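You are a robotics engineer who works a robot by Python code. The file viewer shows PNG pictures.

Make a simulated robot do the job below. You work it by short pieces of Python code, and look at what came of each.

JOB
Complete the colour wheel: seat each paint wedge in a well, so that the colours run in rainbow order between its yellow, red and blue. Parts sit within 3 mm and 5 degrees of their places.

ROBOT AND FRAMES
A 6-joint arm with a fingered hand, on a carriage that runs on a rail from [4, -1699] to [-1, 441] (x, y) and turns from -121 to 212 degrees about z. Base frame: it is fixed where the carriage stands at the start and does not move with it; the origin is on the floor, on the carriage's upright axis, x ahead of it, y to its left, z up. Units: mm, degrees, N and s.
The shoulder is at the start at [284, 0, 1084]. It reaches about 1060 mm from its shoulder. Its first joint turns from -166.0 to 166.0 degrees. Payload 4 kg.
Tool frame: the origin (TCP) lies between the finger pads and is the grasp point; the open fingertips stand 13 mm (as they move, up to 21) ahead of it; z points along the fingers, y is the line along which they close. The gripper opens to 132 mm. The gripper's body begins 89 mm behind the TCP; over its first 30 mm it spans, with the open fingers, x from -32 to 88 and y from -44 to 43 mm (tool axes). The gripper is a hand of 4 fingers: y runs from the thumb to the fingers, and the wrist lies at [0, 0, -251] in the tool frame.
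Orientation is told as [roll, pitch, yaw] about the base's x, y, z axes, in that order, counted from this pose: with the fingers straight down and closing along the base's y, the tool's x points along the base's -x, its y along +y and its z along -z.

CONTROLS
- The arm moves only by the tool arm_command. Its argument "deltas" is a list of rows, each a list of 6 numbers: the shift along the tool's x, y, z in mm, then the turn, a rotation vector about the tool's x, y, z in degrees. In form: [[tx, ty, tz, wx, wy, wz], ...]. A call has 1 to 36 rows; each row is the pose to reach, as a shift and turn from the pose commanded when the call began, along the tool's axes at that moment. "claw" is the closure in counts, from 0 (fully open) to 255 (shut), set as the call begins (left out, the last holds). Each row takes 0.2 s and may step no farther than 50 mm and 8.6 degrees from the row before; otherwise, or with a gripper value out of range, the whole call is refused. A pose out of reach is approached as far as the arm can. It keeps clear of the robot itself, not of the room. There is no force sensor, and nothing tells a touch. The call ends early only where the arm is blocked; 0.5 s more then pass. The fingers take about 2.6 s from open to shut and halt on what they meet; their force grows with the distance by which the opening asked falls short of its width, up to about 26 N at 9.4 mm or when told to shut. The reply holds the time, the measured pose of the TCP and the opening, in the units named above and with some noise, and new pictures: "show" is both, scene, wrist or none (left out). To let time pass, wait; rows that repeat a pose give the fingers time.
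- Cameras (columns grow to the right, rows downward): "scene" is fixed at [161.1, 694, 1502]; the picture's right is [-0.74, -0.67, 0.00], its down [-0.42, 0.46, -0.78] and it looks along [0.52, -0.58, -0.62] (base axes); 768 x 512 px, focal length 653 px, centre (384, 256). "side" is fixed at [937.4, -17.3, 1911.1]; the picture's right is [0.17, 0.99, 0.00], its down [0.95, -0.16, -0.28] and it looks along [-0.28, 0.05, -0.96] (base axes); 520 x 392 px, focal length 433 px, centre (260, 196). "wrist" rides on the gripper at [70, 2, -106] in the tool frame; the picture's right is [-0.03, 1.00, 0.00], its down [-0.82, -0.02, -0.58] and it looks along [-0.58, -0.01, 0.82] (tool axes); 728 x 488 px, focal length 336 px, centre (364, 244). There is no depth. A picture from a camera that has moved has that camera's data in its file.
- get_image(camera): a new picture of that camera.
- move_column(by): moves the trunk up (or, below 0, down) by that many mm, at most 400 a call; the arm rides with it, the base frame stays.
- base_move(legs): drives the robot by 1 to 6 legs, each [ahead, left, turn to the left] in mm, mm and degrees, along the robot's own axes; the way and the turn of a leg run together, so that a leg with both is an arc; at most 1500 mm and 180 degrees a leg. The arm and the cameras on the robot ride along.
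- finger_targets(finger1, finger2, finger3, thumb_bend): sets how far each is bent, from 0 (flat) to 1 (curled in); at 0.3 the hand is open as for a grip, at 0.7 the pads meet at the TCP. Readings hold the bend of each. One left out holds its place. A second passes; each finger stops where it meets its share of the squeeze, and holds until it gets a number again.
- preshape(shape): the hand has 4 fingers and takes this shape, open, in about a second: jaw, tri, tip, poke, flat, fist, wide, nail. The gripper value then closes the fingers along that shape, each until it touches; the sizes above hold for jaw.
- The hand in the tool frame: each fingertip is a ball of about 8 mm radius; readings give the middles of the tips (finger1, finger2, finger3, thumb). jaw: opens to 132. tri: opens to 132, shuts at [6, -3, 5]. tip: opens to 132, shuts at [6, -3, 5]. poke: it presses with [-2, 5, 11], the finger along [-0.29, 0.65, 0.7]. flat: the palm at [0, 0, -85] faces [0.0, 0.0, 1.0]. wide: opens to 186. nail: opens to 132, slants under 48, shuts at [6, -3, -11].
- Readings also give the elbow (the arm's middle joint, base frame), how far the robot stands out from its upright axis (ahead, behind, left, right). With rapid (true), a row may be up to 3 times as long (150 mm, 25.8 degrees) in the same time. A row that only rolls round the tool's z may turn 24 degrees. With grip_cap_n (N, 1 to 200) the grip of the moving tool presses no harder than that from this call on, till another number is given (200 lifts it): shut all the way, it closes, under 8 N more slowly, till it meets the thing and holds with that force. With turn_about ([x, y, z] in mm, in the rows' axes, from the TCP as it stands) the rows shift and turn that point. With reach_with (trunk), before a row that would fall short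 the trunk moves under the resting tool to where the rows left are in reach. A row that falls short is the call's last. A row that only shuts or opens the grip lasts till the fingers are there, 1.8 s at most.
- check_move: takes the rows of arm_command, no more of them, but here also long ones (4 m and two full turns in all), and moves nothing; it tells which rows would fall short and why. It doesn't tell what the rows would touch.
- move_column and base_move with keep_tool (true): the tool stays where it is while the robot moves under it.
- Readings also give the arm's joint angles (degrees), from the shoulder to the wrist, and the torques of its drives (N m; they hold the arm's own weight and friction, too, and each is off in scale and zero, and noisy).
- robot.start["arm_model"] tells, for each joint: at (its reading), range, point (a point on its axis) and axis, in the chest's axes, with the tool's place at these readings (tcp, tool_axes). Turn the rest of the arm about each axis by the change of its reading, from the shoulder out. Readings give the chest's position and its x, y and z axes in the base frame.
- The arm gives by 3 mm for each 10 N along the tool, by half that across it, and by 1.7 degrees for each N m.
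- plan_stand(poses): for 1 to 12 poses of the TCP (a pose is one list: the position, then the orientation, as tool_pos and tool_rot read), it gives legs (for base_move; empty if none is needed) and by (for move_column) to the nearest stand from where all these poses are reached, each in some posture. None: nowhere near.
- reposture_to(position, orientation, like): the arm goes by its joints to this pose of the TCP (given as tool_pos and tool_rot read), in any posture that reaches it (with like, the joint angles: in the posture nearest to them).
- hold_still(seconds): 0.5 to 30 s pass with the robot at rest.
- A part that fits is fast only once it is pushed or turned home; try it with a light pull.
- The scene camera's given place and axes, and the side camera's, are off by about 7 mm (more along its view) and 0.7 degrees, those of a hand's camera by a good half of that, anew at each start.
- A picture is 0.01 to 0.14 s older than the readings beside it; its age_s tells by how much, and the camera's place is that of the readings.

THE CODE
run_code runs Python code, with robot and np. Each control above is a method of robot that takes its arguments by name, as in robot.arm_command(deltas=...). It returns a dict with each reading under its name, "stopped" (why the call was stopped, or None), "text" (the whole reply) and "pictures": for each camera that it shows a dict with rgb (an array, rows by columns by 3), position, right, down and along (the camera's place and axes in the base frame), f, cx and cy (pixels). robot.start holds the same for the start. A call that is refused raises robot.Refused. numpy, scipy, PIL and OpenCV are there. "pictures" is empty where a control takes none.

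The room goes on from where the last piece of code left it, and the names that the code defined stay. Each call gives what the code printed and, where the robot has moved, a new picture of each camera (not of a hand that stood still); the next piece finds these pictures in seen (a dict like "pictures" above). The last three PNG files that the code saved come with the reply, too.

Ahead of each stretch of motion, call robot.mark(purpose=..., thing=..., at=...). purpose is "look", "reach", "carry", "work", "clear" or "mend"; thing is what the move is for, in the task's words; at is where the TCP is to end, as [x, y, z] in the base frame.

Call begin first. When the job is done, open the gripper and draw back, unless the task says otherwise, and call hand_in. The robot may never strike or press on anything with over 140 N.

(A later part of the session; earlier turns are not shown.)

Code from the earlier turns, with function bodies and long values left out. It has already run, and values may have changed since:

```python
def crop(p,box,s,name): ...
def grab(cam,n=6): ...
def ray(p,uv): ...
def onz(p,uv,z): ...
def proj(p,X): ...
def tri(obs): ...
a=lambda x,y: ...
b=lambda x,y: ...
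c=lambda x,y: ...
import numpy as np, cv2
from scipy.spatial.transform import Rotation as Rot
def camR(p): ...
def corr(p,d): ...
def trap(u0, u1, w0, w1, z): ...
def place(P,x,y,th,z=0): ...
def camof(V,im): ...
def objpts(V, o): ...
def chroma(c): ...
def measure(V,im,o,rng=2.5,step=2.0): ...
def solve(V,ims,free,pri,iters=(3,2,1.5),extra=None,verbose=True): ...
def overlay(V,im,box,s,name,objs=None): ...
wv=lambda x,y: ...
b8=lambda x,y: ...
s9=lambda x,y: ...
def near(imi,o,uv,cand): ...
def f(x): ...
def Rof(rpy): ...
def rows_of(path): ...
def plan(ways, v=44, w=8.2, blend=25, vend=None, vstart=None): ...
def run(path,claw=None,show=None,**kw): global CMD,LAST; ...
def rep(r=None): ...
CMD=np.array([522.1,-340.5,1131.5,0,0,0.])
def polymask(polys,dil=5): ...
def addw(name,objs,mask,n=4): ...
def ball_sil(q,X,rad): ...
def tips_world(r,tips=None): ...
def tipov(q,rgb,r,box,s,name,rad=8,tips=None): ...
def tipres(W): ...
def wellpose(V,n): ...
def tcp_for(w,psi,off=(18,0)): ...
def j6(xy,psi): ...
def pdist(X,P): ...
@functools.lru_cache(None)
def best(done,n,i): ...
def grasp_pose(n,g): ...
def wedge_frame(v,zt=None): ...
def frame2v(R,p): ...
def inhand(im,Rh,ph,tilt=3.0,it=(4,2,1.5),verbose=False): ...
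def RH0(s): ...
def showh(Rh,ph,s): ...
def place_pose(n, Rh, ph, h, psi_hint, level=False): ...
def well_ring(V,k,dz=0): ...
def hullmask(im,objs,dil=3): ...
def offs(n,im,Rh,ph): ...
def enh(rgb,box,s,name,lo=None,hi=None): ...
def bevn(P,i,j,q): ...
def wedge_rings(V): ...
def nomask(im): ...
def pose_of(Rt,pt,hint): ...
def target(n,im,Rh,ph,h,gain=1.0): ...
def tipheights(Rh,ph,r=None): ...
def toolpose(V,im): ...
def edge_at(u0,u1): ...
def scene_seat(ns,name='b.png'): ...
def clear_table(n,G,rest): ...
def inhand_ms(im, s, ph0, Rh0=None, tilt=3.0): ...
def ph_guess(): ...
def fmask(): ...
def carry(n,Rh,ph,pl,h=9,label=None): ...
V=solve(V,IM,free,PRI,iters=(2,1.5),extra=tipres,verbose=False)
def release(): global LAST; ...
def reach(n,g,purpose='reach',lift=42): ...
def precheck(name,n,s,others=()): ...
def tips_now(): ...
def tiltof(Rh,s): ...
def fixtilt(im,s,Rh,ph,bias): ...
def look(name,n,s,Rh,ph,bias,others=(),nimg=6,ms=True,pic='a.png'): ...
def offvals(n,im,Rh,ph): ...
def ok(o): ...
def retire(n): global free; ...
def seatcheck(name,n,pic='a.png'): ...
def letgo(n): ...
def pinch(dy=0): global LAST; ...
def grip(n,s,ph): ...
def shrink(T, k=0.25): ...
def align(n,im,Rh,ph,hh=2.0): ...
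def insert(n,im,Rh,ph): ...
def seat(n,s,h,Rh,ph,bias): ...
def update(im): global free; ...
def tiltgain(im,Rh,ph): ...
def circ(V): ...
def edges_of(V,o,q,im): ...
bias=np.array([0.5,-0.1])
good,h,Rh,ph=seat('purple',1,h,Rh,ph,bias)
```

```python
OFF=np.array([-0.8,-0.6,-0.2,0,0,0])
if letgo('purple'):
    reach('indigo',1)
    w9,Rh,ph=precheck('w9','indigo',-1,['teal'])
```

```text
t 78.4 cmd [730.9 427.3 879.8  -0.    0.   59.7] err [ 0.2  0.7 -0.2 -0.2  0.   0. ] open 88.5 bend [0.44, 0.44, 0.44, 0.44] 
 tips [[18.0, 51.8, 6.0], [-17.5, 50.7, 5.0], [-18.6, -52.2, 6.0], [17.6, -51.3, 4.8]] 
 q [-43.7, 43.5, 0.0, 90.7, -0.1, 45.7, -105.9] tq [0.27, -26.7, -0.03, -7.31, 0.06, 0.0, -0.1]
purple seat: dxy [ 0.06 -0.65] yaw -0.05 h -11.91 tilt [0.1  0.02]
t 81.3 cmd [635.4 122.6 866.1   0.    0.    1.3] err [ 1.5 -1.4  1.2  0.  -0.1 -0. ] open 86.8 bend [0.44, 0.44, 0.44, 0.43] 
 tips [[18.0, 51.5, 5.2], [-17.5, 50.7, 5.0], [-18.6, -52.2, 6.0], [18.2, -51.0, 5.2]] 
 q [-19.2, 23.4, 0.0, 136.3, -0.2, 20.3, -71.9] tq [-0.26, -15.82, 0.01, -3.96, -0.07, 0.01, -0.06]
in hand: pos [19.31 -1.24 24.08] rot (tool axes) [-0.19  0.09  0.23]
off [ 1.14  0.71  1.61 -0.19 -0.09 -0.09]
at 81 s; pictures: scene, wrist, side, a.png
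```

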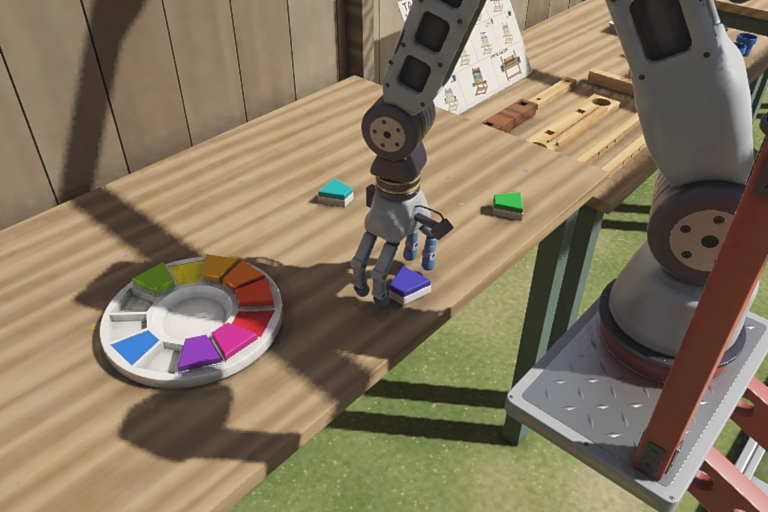

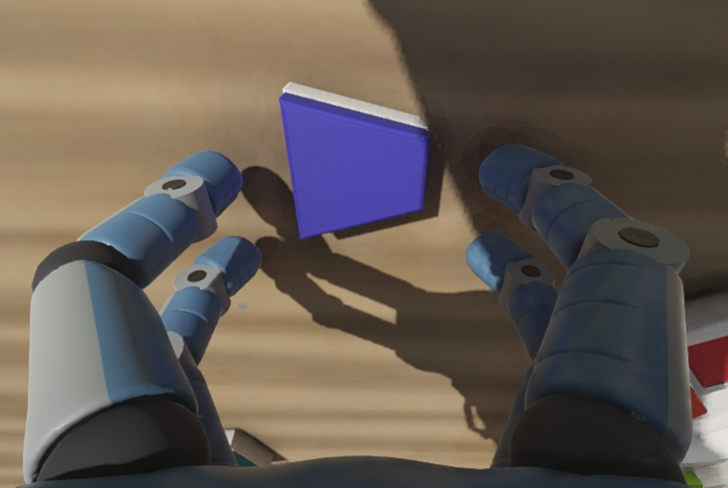

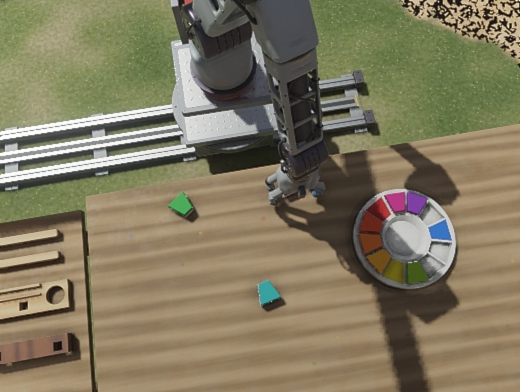

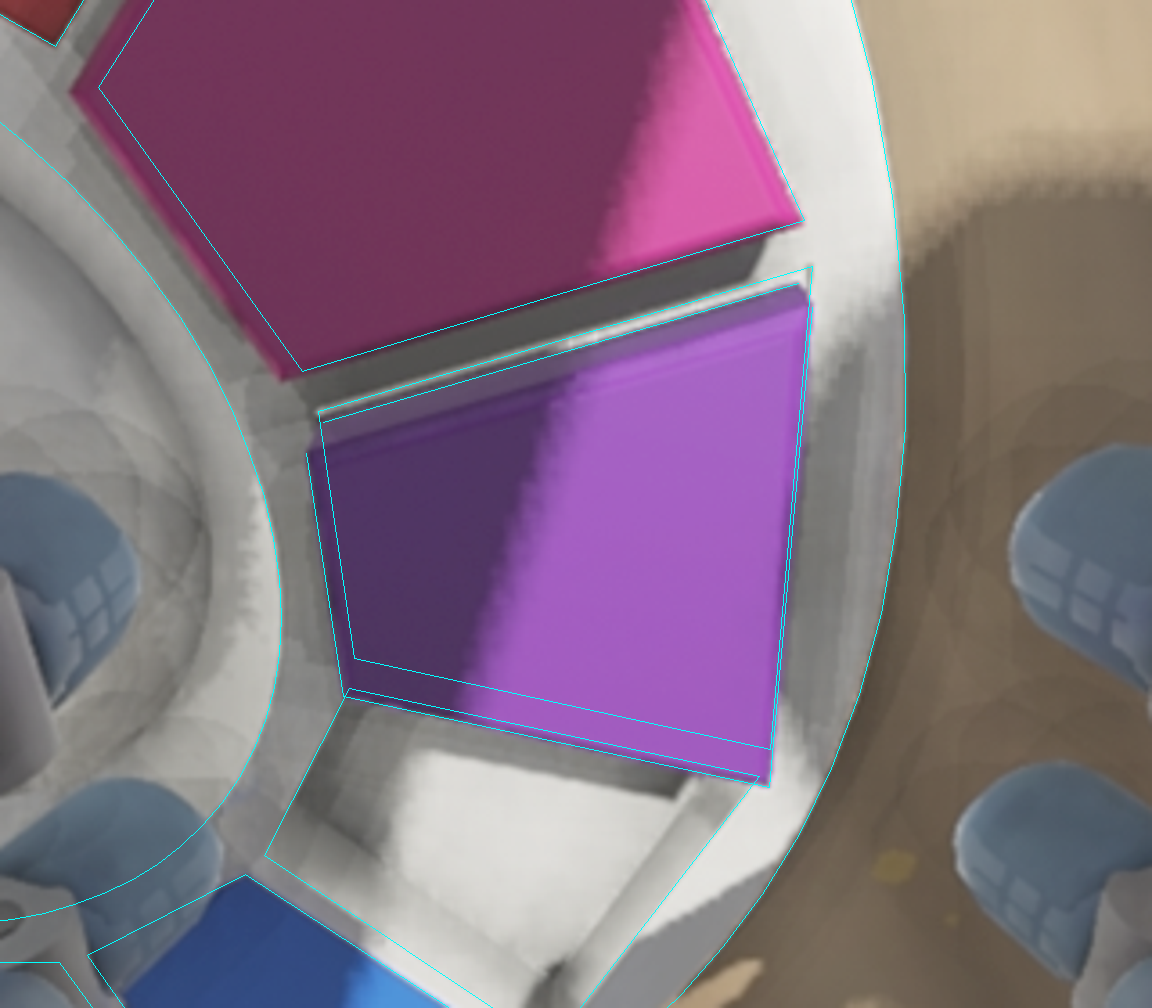

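```python
run([CMD+[-0.7,-0.6,-1.3,0,0,0]])
w9,Rh,ph=precheck('w9b','indigo',-1,['teal'])
OFF=np.array([0.2,0.0,0.0,0,0,0.1])
Rh,ph,bias=grip('indigo',-1,ph)
carry('indigo',Rh,ph,-151,h=8)
h,Rh,ph=look('i1','indigo',-1,Rh,ph,bias)
```

```text
in hand: pos [18.78 -0.56 21.92] rot (tool axes) [-0.07  0.18  0.35]
off [ 0.66  0.29  0.78 -0.07 -0.18 -0.09]
t 83.1 cmd [634.7 122.  864.8   0.    0.    1.3] err [ 1.8 -0.2  1.1  0.  -0.2 -0. ] open 44.1 bend [0.58, 0.44, 0.44, 0.56] 
 tips [[18.5, 27.9, 6.5], [-17.5, 50.7, 5.0], [-18.6, -52.2, 6.0], [18.2, -31.3, 4.9]] 
 q [-19.1, 23.6, 0.0, 136.5, -0.3, 19.8, -71.9] tq [-0.05, -16.93, -0.04, -4.06, 0.03, 0.09, -0.04]
score 53 of 73
raw [-0.18 -0.3   0.12]
in hand: pos [18.5  -1.84 22.28] rot (tool axes) [ 0.   -0.    0.18]
tip heights [15.8 17.3 16.3 17.4]
t 88.0 cmd [ 741.9  433.8  893.3    0.     0.  -150.5] err [-0.7 -1.6  1.3 -0.2  0.3  0.1] open 43.6 bend [0.58, 0.44, 0.44, 0.56] 
 tips [[18.5, 27.9, 6.5], [-17.5, 50.7, 5.0], [-18.6, -52.2, 6.0], [18.2, -31.3, 4.9]] 
 q [-43.4, 43.4, 0.0, 88.2, 0.0, 48.1, 103.8] tq [0.42, -27.54, 0.31, -7.59, 0.06, -0.18, -0.04]
score 44 of 68
raw tilt [-0.03 -1.23  0.09]
d [ 0.96  0.16 -0.44 -0.02  0.1   0.09] wheel pts 168
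in hand: pos [18.55 -1.29 21.84] rot (tool axes) [ 0.15 -0.94  0.14]
off radial -1.22 tangential 0.99 yaw -0.01 height 9.04 tilt [ 0.52 -0.16]
tip heights [15.4 16.4 15.1 16.9]
at 88 s; pictures: scene, wrist, side, a.png
```

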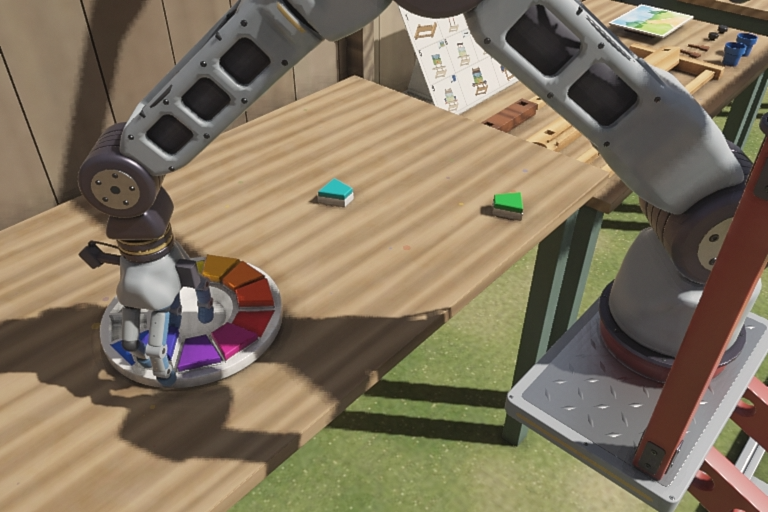

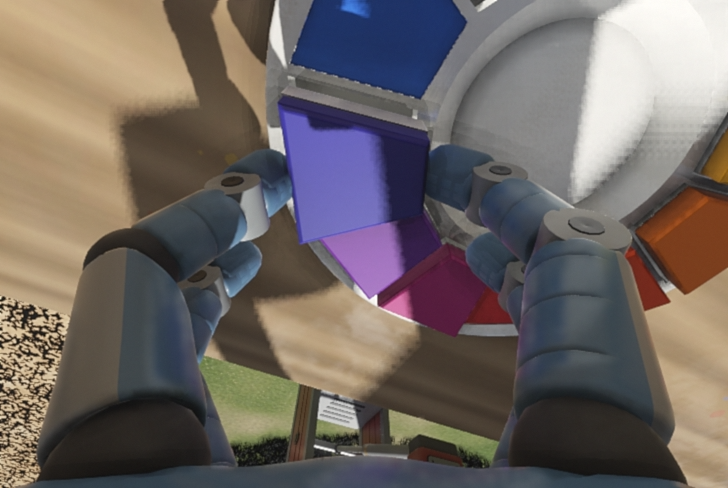

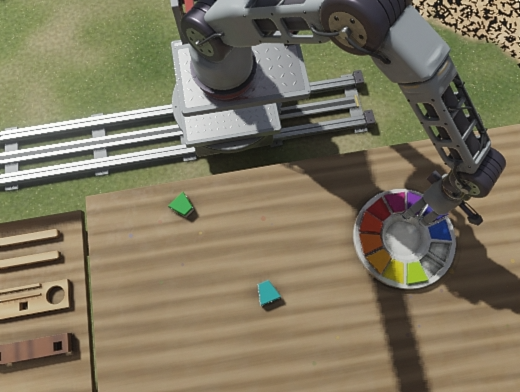

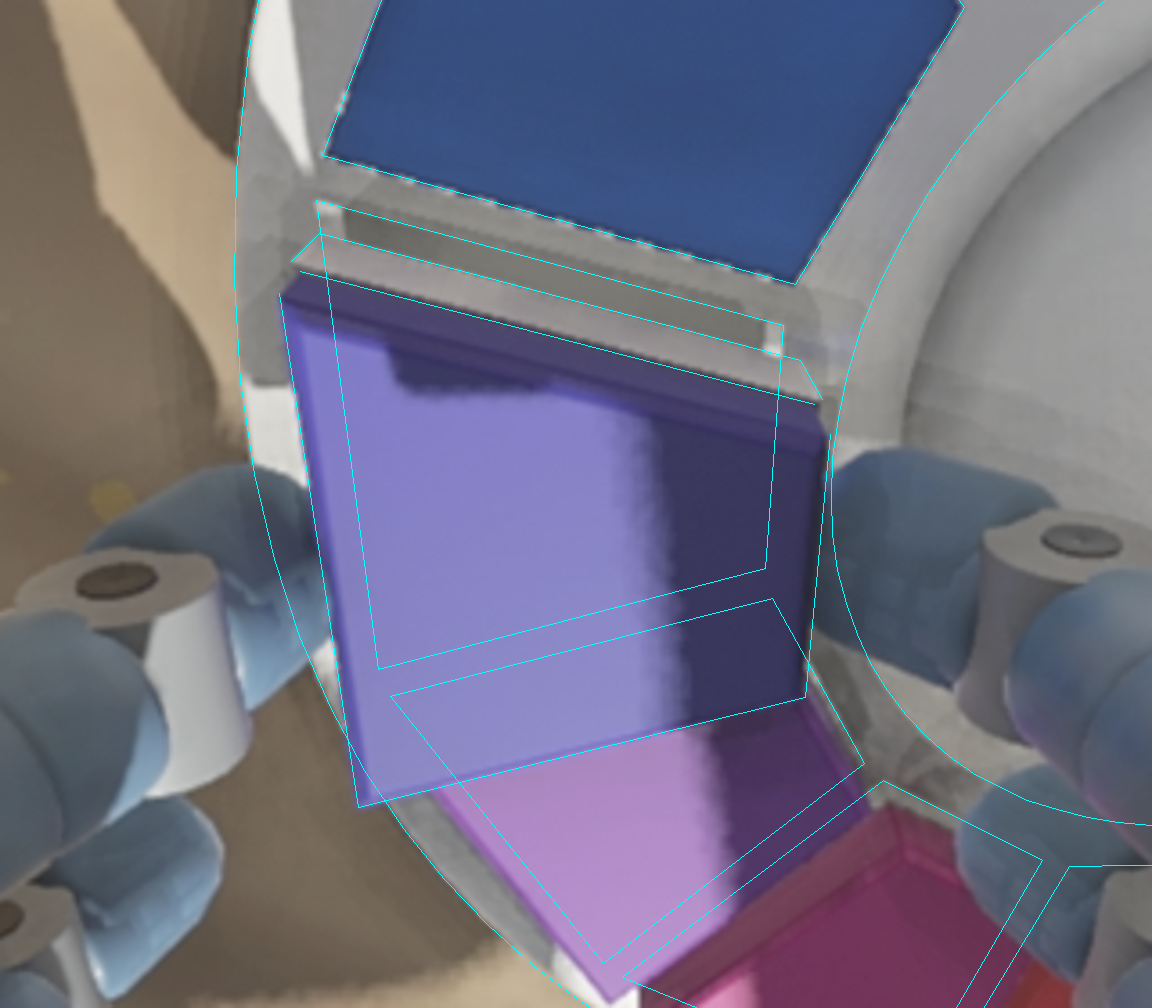

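```python
def insert(n,im,Rh,ph):
    o=offvals(n,im,Rh,ph); T1,off=target(n,im,Rh,ph,min(1.0,o[3]),0); T1=shrink(T1); print('trim',(T1-CMD).round(2))
    depth=min(9.0,ph[2]-5.3-9.3); D=min(1.0,o[3])+depth
    run([T1]+[T1-[0,0,D*k/3,0,0,0] for k in (1,2,3)]); rep()
def ok(o): return abs(o[0])<0.7 and abs(o[1])<0.7 and abs(o[2])<0.8
good,h,Rh,ph=seat('indigo',-1,h,Rh,ph,bias); print(good)
```

```text
move [ 0.22  1.3  -7.04 -0.    0.    0.01]
raw tilt [-0.75 -1.33 -0.14]
d [ 1.1   0.01 -0.7  -0.    0.11  0.09] wheel pts 172
in hand: pos [18.5  -1.07 21.74] rot (tool axes) [-0.57 -1.03 -0.1 ]
off radial 0.13 tangential -0.07 yaw 0.28 height 2.00 tilt [0.63 0.58]
tip heights [14.9 15.6 15.6 17.1]
trim [-0.03 -0.04 -1.    0.    0.   -0.21]
t 89.7 cmd [ 742.1  435.   877.1   -0.     0.  -150.7] err [-0.6 -1.1 -0.5  0.  -0.1  0. ] open 43.6 bend [0.58, 0.44, 0.44, 0.56] 
 tips [[18.5, 27.9, 6.5], [-17.5, 50.7, 5.0], [-18.6, -52.2, 6.0], [18.2, -31.3, 4.9]] 
 q [-43.5, 45.2, 0.0, 87.5, 0.0, 47.4, 104.3] tq [0.32, -27.82, 0.22, -7.42, 0.02, -0.17, -0.04]
raw tilt [-1.19 -1.91 -0.71]
d [ 0.81 -0.05  0.53 -0.05  0.08  0.02] wheel pts 167
in hand: pos [18.16 -0.99 21.81] rot (tool axes) [-1.01 -1.62 -0.66]
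off radial -0.66 tangential -0.07 yaw 0.43 height -7.21 tilt [1.79 0.96]
tip heights [14.8 14.9 15.7 17.4]
True
at 90 s; pictures: scene, wrist, side, a.png, b.png
```

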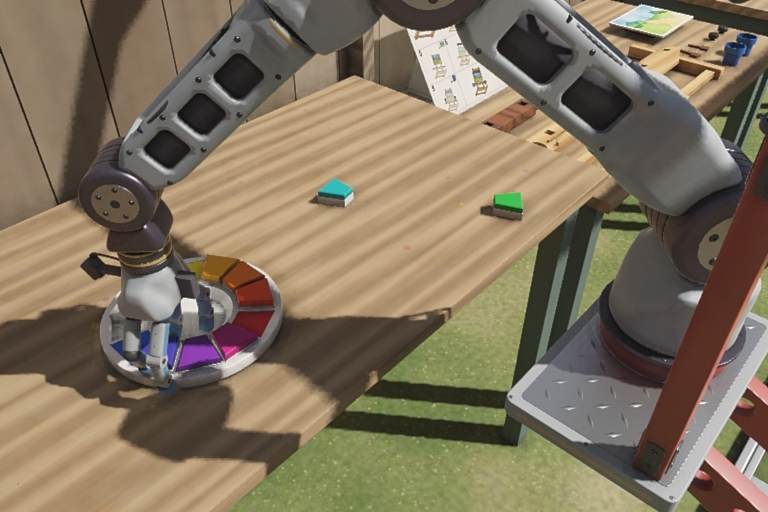

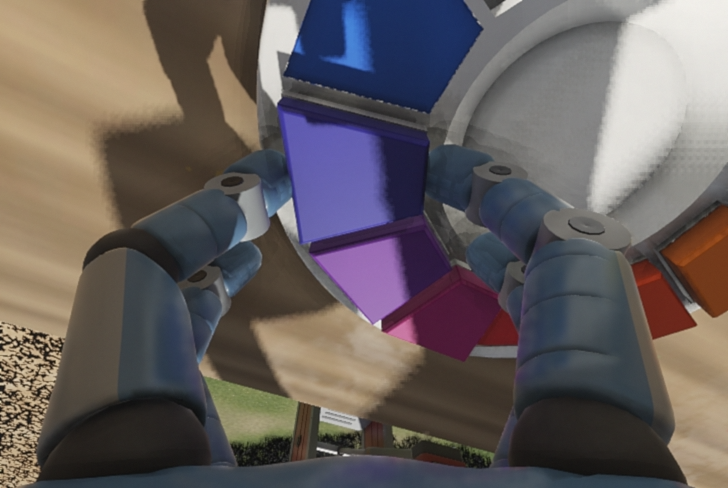

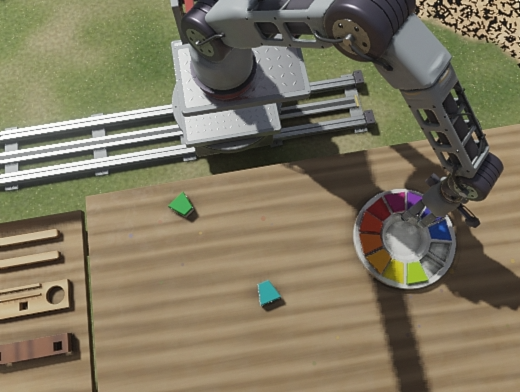

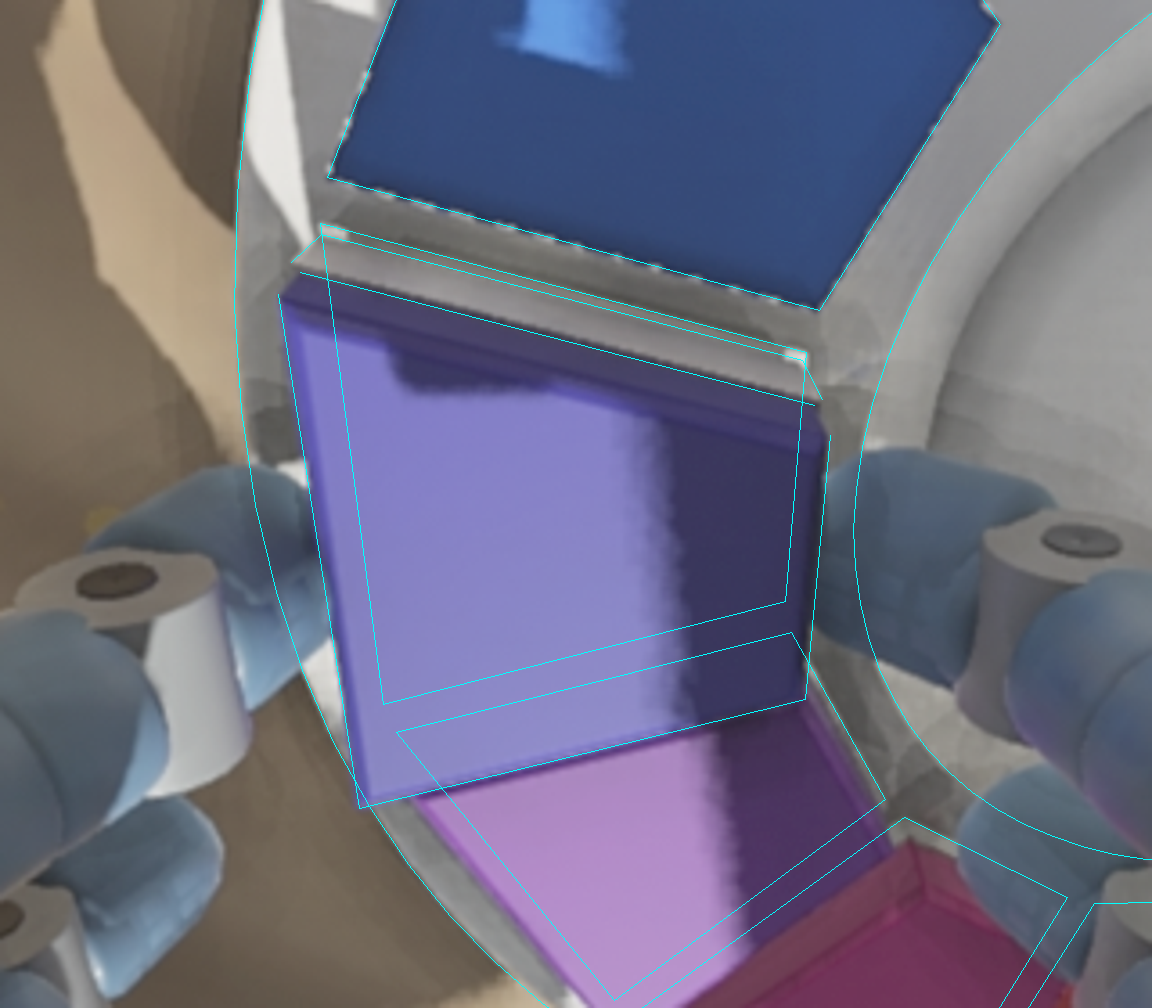

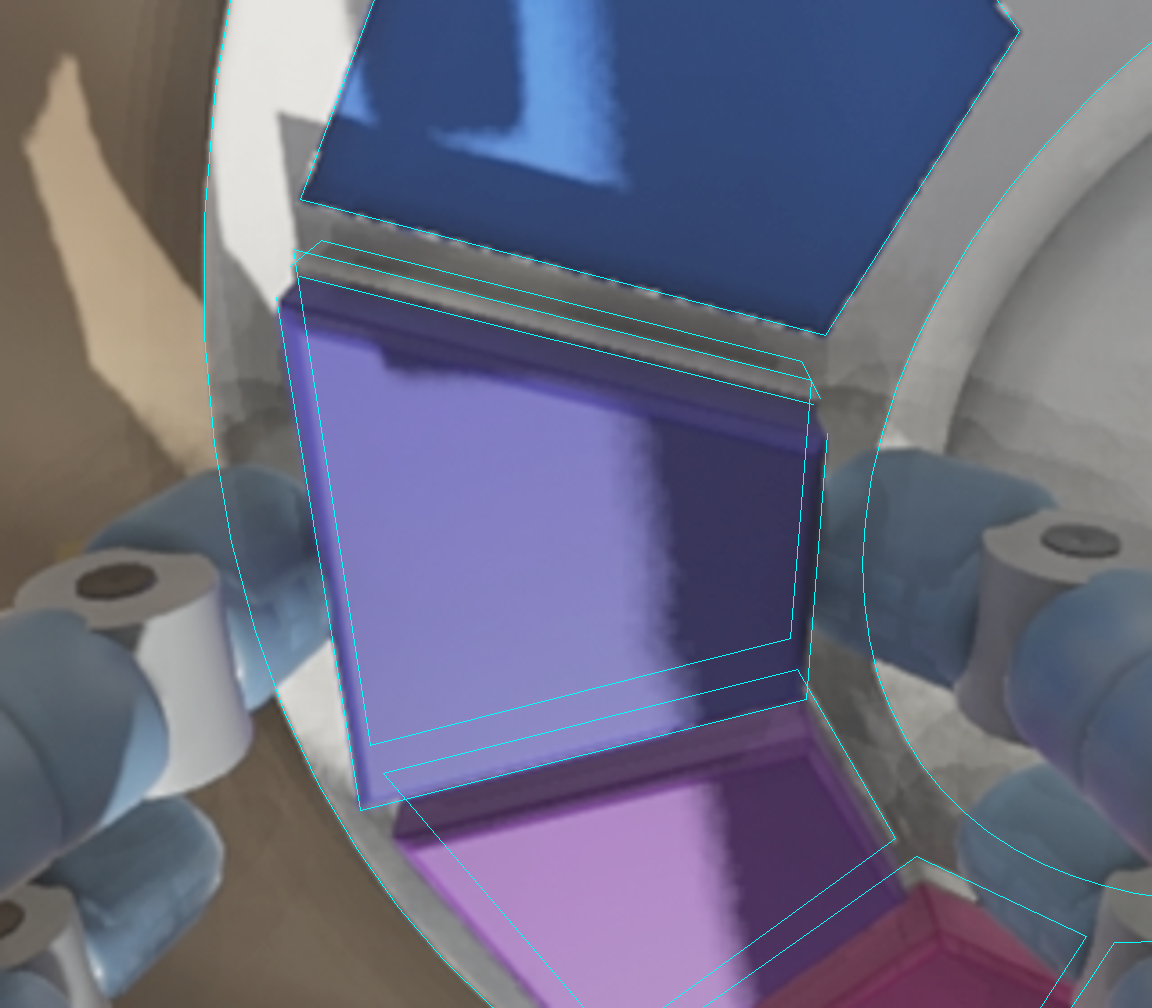

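```python
OFF=np.array([0.2,0.0,0.3,0,0,0])
if letgo('indigo'):
    reach('green',-234)
    w10,Rh,ph=precheck('w10','green',1,['teal'])
```

```text
t 90.7 cmd [ 742.1  435.   877.1   -0.     0.  -150.7] err [-0.5 -1.  -0.3  0.  -0.1  0. ] open 88.5 bend [0.44, 0.44, 0.44, 0.43] 
 tips [[18.6, 50.9, 6.2], [-17.5, 50.7, 5.0], [-18.6, -52.2, 6.0], [18.0, -52.4, 4.9]] 
 q [-43.5, 45.2, 0.0, 87.6, 0.0, 47.4, 104.3] tq [0.16, -27.87, 0.15, -7.52, 0.04, -0.05, -0.03]
indigo seat: dxy [-0.3   0.03] yaw 1.12 h -11.42 tilt [ 1.01 -0.13]
t 94.6 cmd [ 613.9 -145.1  865.6    0.     0.  -233.4] err [ 0.8 -1.5 -1.7 -0.1  0.1  0.1] open 87.7 bend [0.44, 0.44, 0.44, 0.43] 
 tips [[18.6, 50.9, 6.2], [-17.5, 50.7, 5.0], [-18.6, -52.2, 6.0], [17.6, -50.2, 4.8]] 
 q [23.9, 22.9, 0.0, 138.2, 0.2, 18.9, 119.2] tq [0.49, -16.97, -0.14, -3.58, -0.06, -0.16, -0.03]
in hand: pos [17.44  0.23 21.66] rot (tool axes) [-0.19 -0.03  0.12]
off [ 0.86 -0.66 -0.35 -0.19  0.03  0.1 ]
at 95 s; pictures: scene, wrist, side, a.png
```

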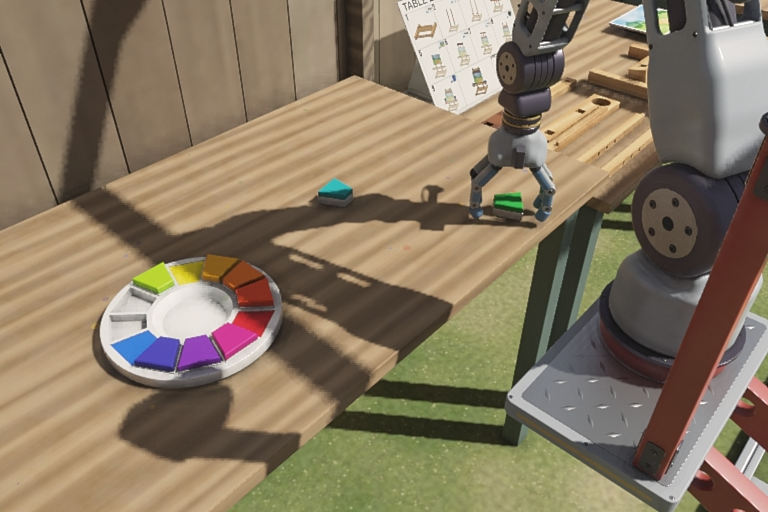

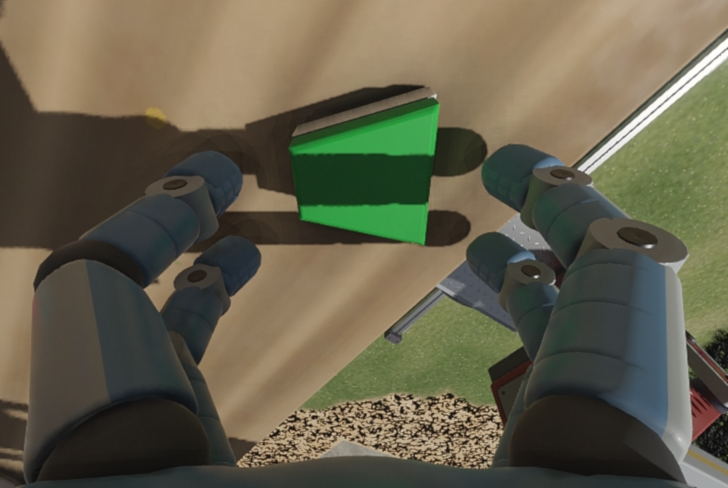

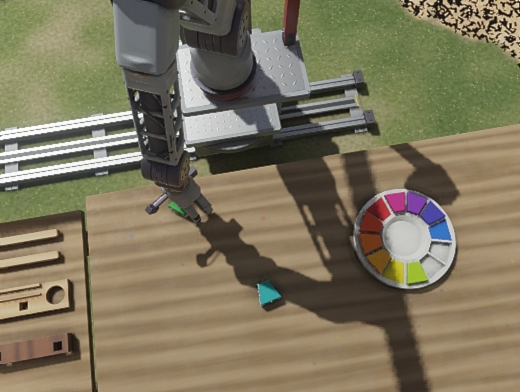

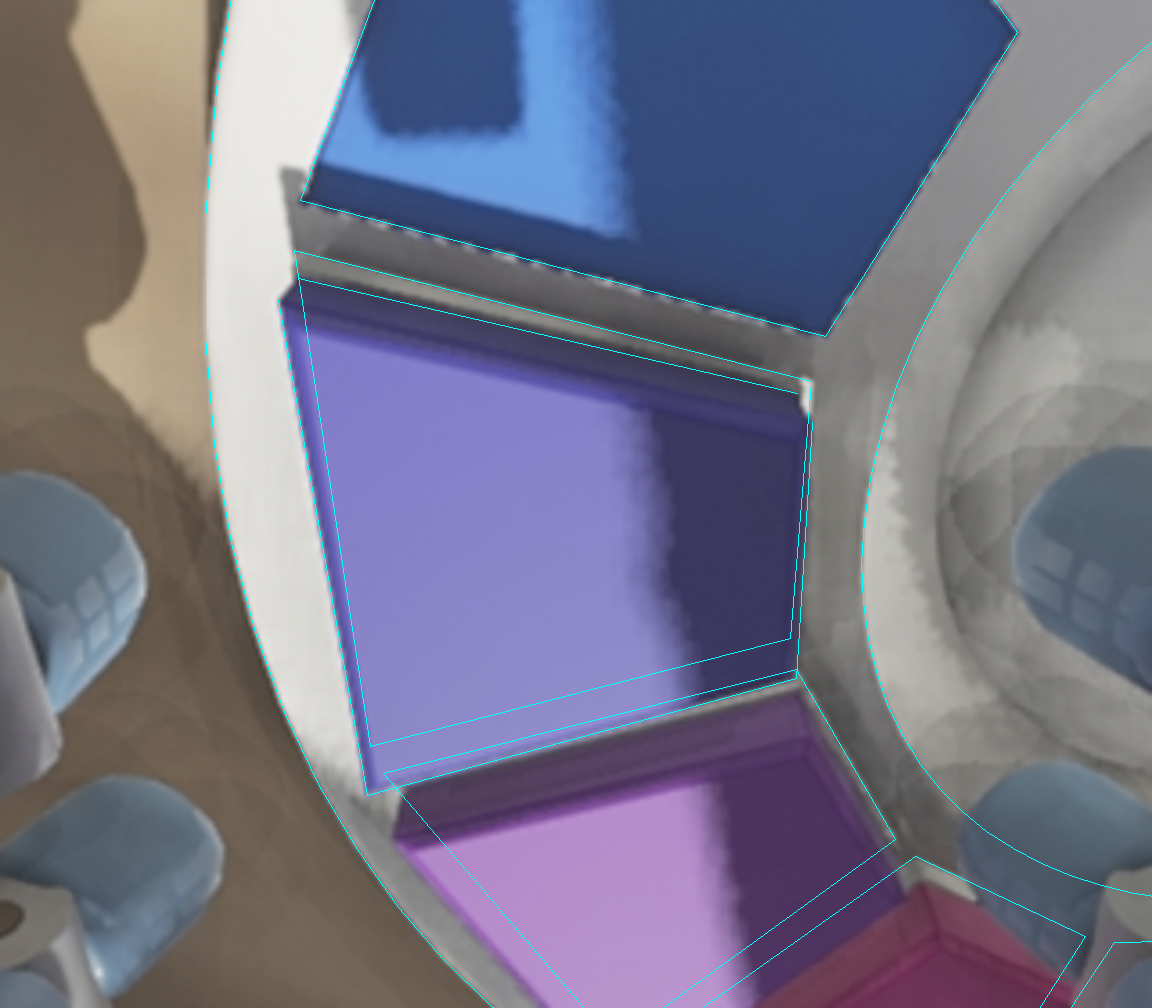

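```python
OFF=np.array([0.0,-0.5,0.2,0,0,0.0])
Rh,ph,bias=grip('green',1,ph)
carry('green',Rh,ph,-61,h=8)
h,Rh,ph=look('gr1','green',1,Rh,ph,bias)
```

```text
t 95.9 cmd [ 613.9 -145.1  865.6    0.     0.  -233.4] err [ 1.  -1.5 -1.2 -0.1  0.2  0.1] open 44.6 bend [0.57, 0.44, 0.44, 0.57] 
 tips [[17.9, 30.2, 4.3], [-17.5, 50.7, 5.0], [-18.6, -52.2, 6.0], [17.7, -30.0, 5.7]] 
 q [23.9, 22.8, 0.0, 138.2, 0.2, 18.8, 119.2] tq [0.03, -16.07, 0.12, -4.11, 0.08, -0.08, -0.13]
score 42 of 65
raw [-1.34 -1.9   0.46]
in hand: pos [17.23 -0.67 21.42] rot (tool axes) [-0.01 -0.01  0.52]
tip heights [17.1 16.4 15.4 15.7]
t 101.2 cmd [884.7 397.3 892.3   0.    0.  -60.1] err [-0.3 -1.2 -0.8  0.1 -0.2  0.1] open 44.6 bend [0.57, 0.44, 0.44, 0.57] 
 tips [[17.9, 30.2, 4.3], [-17.5, 50.7, 5.0], [-18.6, -52.2, 6.0], [18.0, -28.9, 5.0]] 
 q [-33.5, 55.4, 0.0, 63.9, -0.2, 60.6, 3.7] tq [-0.07, -31.27, 0.17, -8.34, 0.11, -0.09, -0.08]
score 41 of 67
raw tilt [-1.07 -1.05  0.48]
d [-0.65 -0.44  0.43 -0.05  0.05  0.01] wheel pts 231
in hand: pos [17.94  0.56 21.11] rot (tool axes) [0.25 0.84 1.11]
off radial 0.77 tangential 0.86 yaw -0.70 height 7.45 tilt [0.67 0.18]
tip heights [16.9 16.8 15.4 16. ]
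at 101 s; pictures: scene, wrist, side, a.png
```

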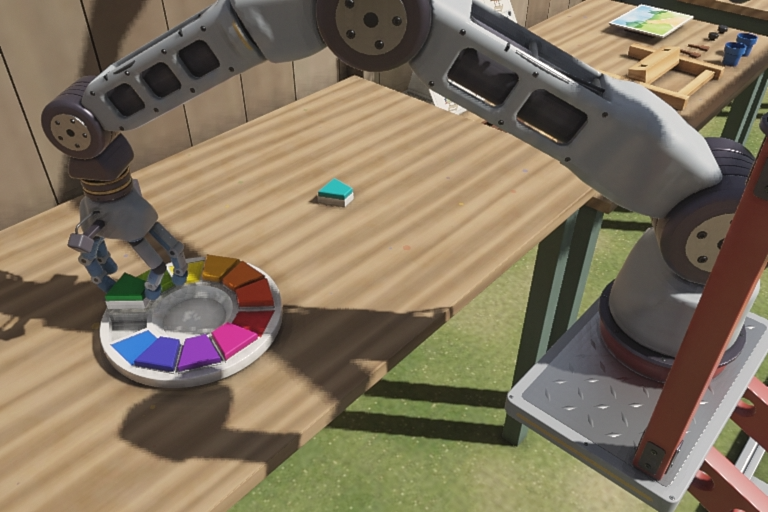

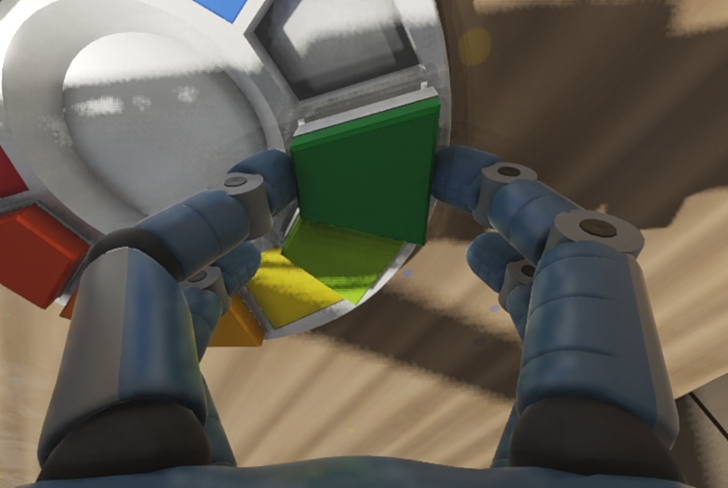

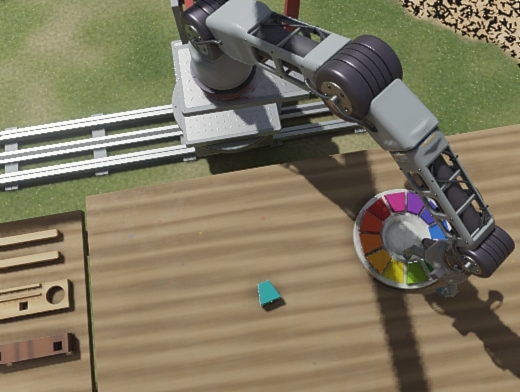

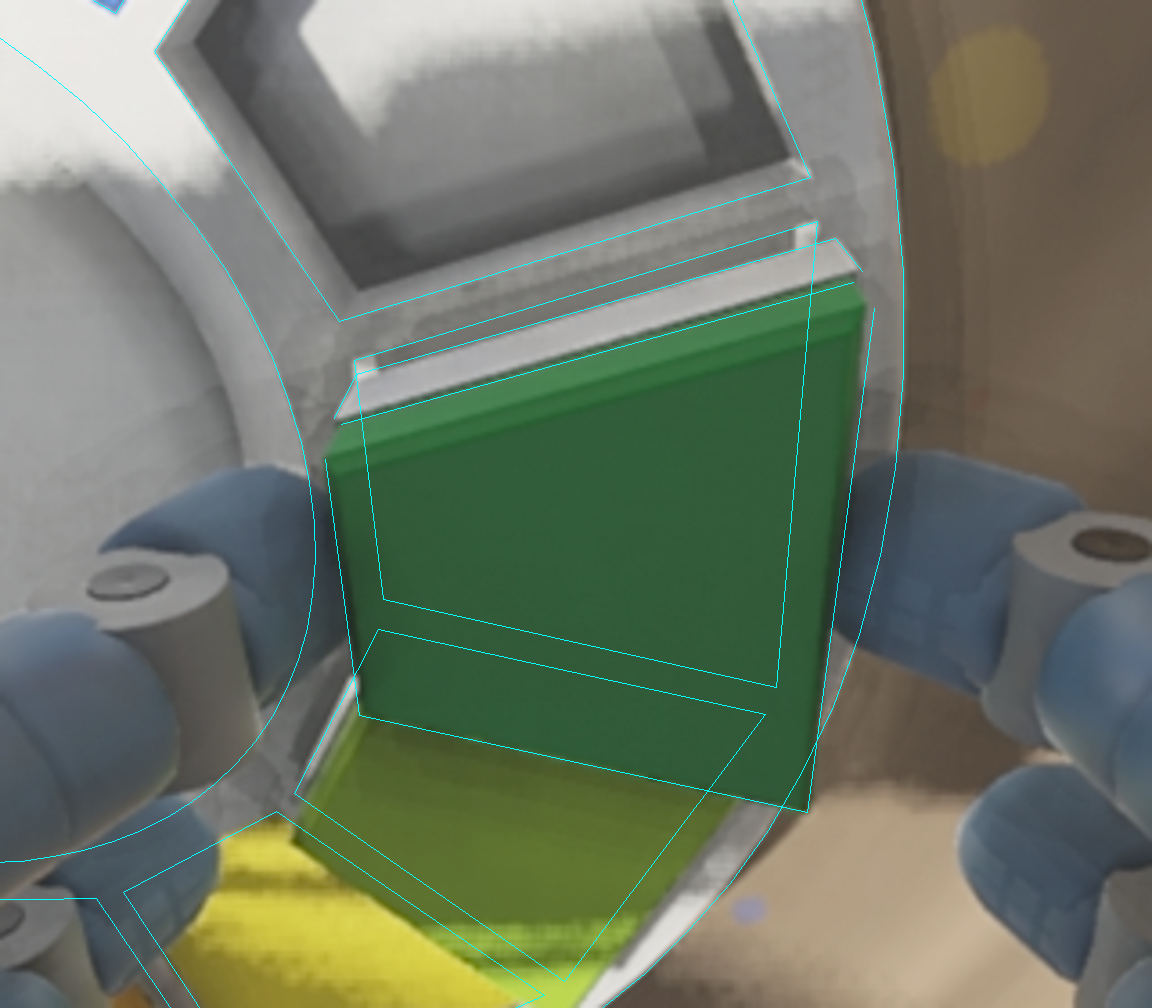

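```python
def edge_report(im):
    im=nomask(im); m=np.array(measure(V,im,'held',3.0)); P=objpts(V,'held'); X=P[m[:,0].astype(int)]*(1-m[:,2:3])+P[m[:,1].astype(int)]*m[:,2:3]
    e=((proj(camof(V,im),X)-m[:,5:7])*m[:,3:5]).sum(1)
    for k in sorted(set(map(tuple,m[:,:2].astype(int)))):
        s_=(m[:,0]==k[0])&(m[:,1]==k[1]); print((int(k[0]),int(k[1])),e[s_].round(1))
edge_report(h)
for yaw in (0,0.4):
    for tl in (0.08,1.0):
        R_=Rot.from_rotvec(np.radians([0,0,yaw])).as_matrix()@RH0(1)
        R2,p2=inhand(nomask(h),R_,np.array([17.5,0.2,21.6]),tilt=tl,it=(1.5,1.5)); showh(R2,p2,1); offs('green',h,R2,p2)
R2,p2=inhand(nomask(h),RH0(1),np.array([17.5,0.2,21.6]),tilt=0.3,it=(1.5,1.5)); edge_report(h)
ib=dict(h); ib['p']=dict(h['p']); ib['p']['rgb']=(255*(h['p']['rgb']/255.)**0.7).astype(np.uint8)
overlay(V,ib,(275,70,460,255),6,'a.png',['held'])
```

```text
(1, 2) [-0.1  0.3  0.4  0.4  0.5  0.6  0.6  0.7  0.8  0.9  0.9  1.1  1.1  1.1]
(1, 5) [0.2 0.2 0.2 0.1]
(2, 6) [0.3 0.6 0.2 0. ]
(9, 10) [-1.6 -1.5 -1.4 -1.4 -1.3 -1.1 -1.  -1.1 -0.9 -0.8 -0.8 -0.7 -0.5 -0.6]
(12, 13) [-0.4 -0.2  0.1 -0.   0.4  0.5  0.8  0.6  1.3  1.4  1.6  2.1]
(14, 15) [-0.6 -0.5  2.1  1.8  2.   2.3  2.3  2.4  2.5  2.4  0.2  0.1  0.7 -0.5]
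(15, 12) [-0.1  0.  -0.1 -0.  -0.1  0.2  0.1  0.2  0.1 -0.3 -0.3 -0.5 -0.4 -0.3]
in hand: pos [17.68  0.48 21.33] rot (tool axes) [-0.01 -0.02  0.53]
off radial 0.70 tangential 0.61 yaw -0.12 height 7.23 tilt [-0.18 -0.08]
in hand: pos [17.52  0.65 21.3 ] rot (tool axes) [-0.58 -0.89  0.54]
off radial 0.86 tangential 0.45 yaw -0.14 height 7.26 tilt [-1.05 -0.66]
in hand: pos [17.68  0.48 21.33] rot (tool axes) [-0.01 -0.01  0.53]
off radial 0.70 tangential 0.61 yaw -0.12 height 7.23 tilt [-0.18 -0.08]
in hand: pos [17.52  0.65 21.3 ] rot (tool axes) [-0.58 -0.89  0.54]
off radial 0.86 tangential 0.45 yaw -0.14 height 7.26 tilt [-1.05 -0.66]
(1, 2) [0.4 0.6 0.5 0.5 0.5 0.5 0.4 0.4 0.4 0.5 0.4 0.5 0.4 0.3]
(1, 5) [1.  0.9 0.7]
(2, 6) [0.3 0.4 0.2 0.1]
(9, 10) [-0.3 -0.3 -0.4 -0.5 -0.4 -0.3 -0.4 -0.5 -0.4 -0.4 -0.5 -0.5 -0.4 -0.5]
(12, 13) [-0.1 -0.1  0.1 -0.2  0.1  0.2  2.9  3.   0.2  0.1  0.2  0.4]
(14, 15) [-0.   0.   2.6  2.4  2.4  2.7  2.7  2.7  2.8  2.6  0.4  0.3  0.9 -0.3]
(15, 12) [ 0.   0.1 -0.  -0.  -0.1  0.2  0.   0.2 -0.  -0.3 -0.4 -0.6 -0.5 -0.4]
at 101 s; pictures: a.png
```

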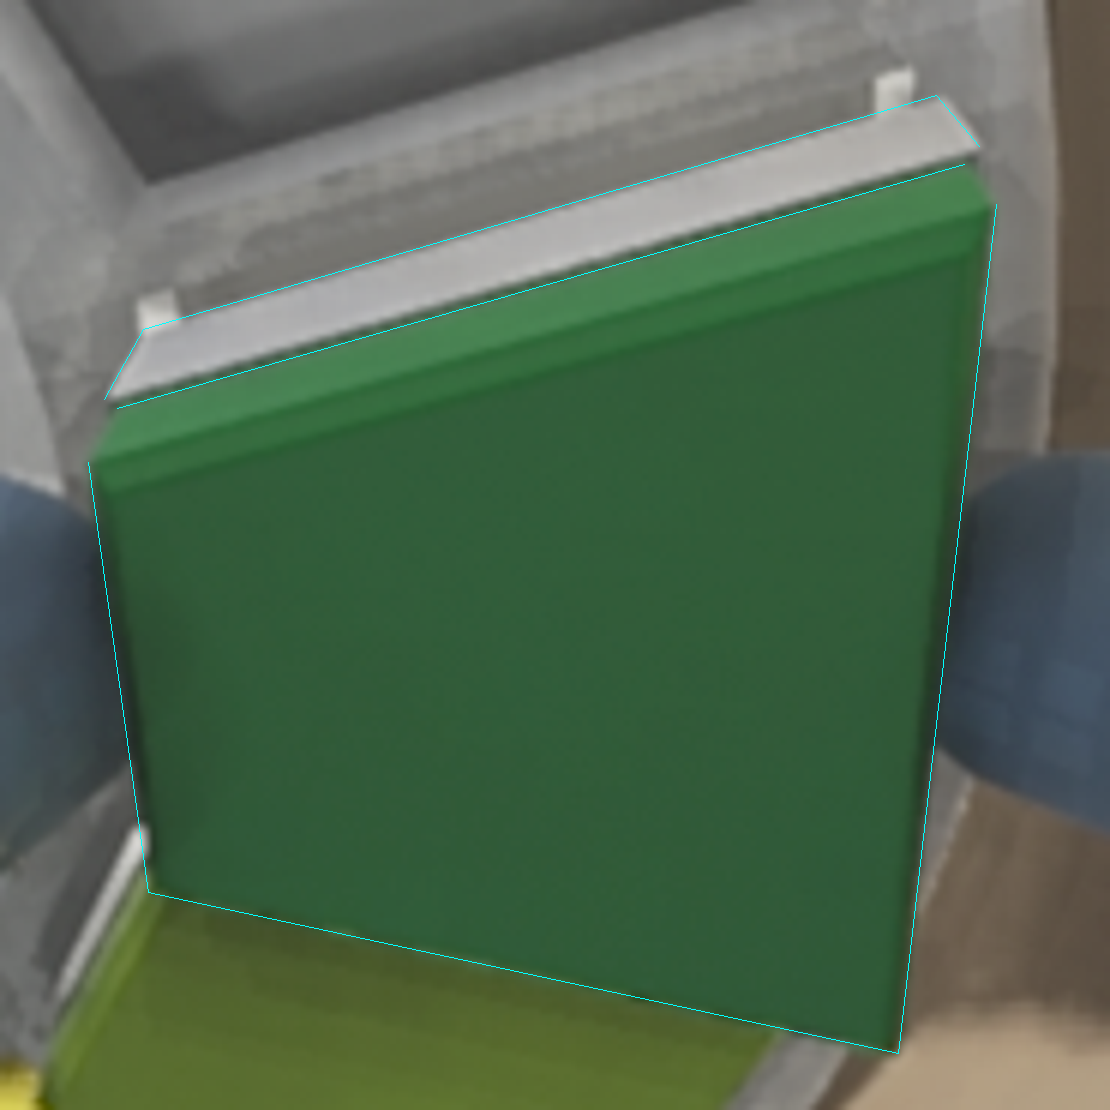

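```python
Rh,ph=inhand(nomask(h),Rot.from_rotvec(np.radians([0,0,.5])).as_matrix()@RH0(1),np.array([17.6,0.5,21.3]),tilt=0.08,it=(1.5,1.5))
bias=np.array([-0.7,-1.0])
good,h,Rh,ph=seat('green',1,h,Rh,ph,bias); print(good)
```

```text
move [-0.2  -0.62 -5.24 -0.    0.    0.1 ]
raw tilt [-1.17 -1.07  0.49]
d [-0.08 -0.42 -0.03 -0.07  0.04  0.02] wheel pts 208
in hand: pos [17.65  0.64 21.36] rot (tool axes) [-0.47 -0.08  0.48]
off radial -0.09 tangential -0.33 yaw -0.02 height 2.14 tilt [-0.2  -0.59]
tip heights [16.8 15.9 15.7 16.6]
trim [-0.04  0.19 -1.14  0.    0.    0.02]
t 102.9 cmd [884.5 396.9 878.1   0.    0.  -60. ] err [-0.6 -0.1  0.4  0.2 -0.2 -0. ] open 44.6 bend [0.57, 0.44, 0.44, 0.57] 
 tips [[17.9, 30.2, 4.3], [-17.5, 50.7, 5.0], [-18.6, -52.2, 6.0], [18.0, -28.9, 5.0]] 
 q [-33.5, 56.3, 0.0, 64.3, -0.2, 59.3, 3.7] tq [0.4, -31.19, -0.21, -8.63, 0.1, -0.27, -0.1]
raw tilt [-0.75 -2.84  0.58]
d [-1.01 -0.53  0.51 -0.05 -0.09 -0.07] wheel pts 195
in hand: pos [16.87  0.18 21.62] rot (tool axes) [-0.06 -1.85  0.69]
off radial 0.19 tangential -0.65 yaw -0.36 height -6.20 tilt [-2.1  -0.01]
tip heights [17.3 15.5 14.5 16.7]
True
at 103 s; pictures: scene, wrist, side, a.png, b.png
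```

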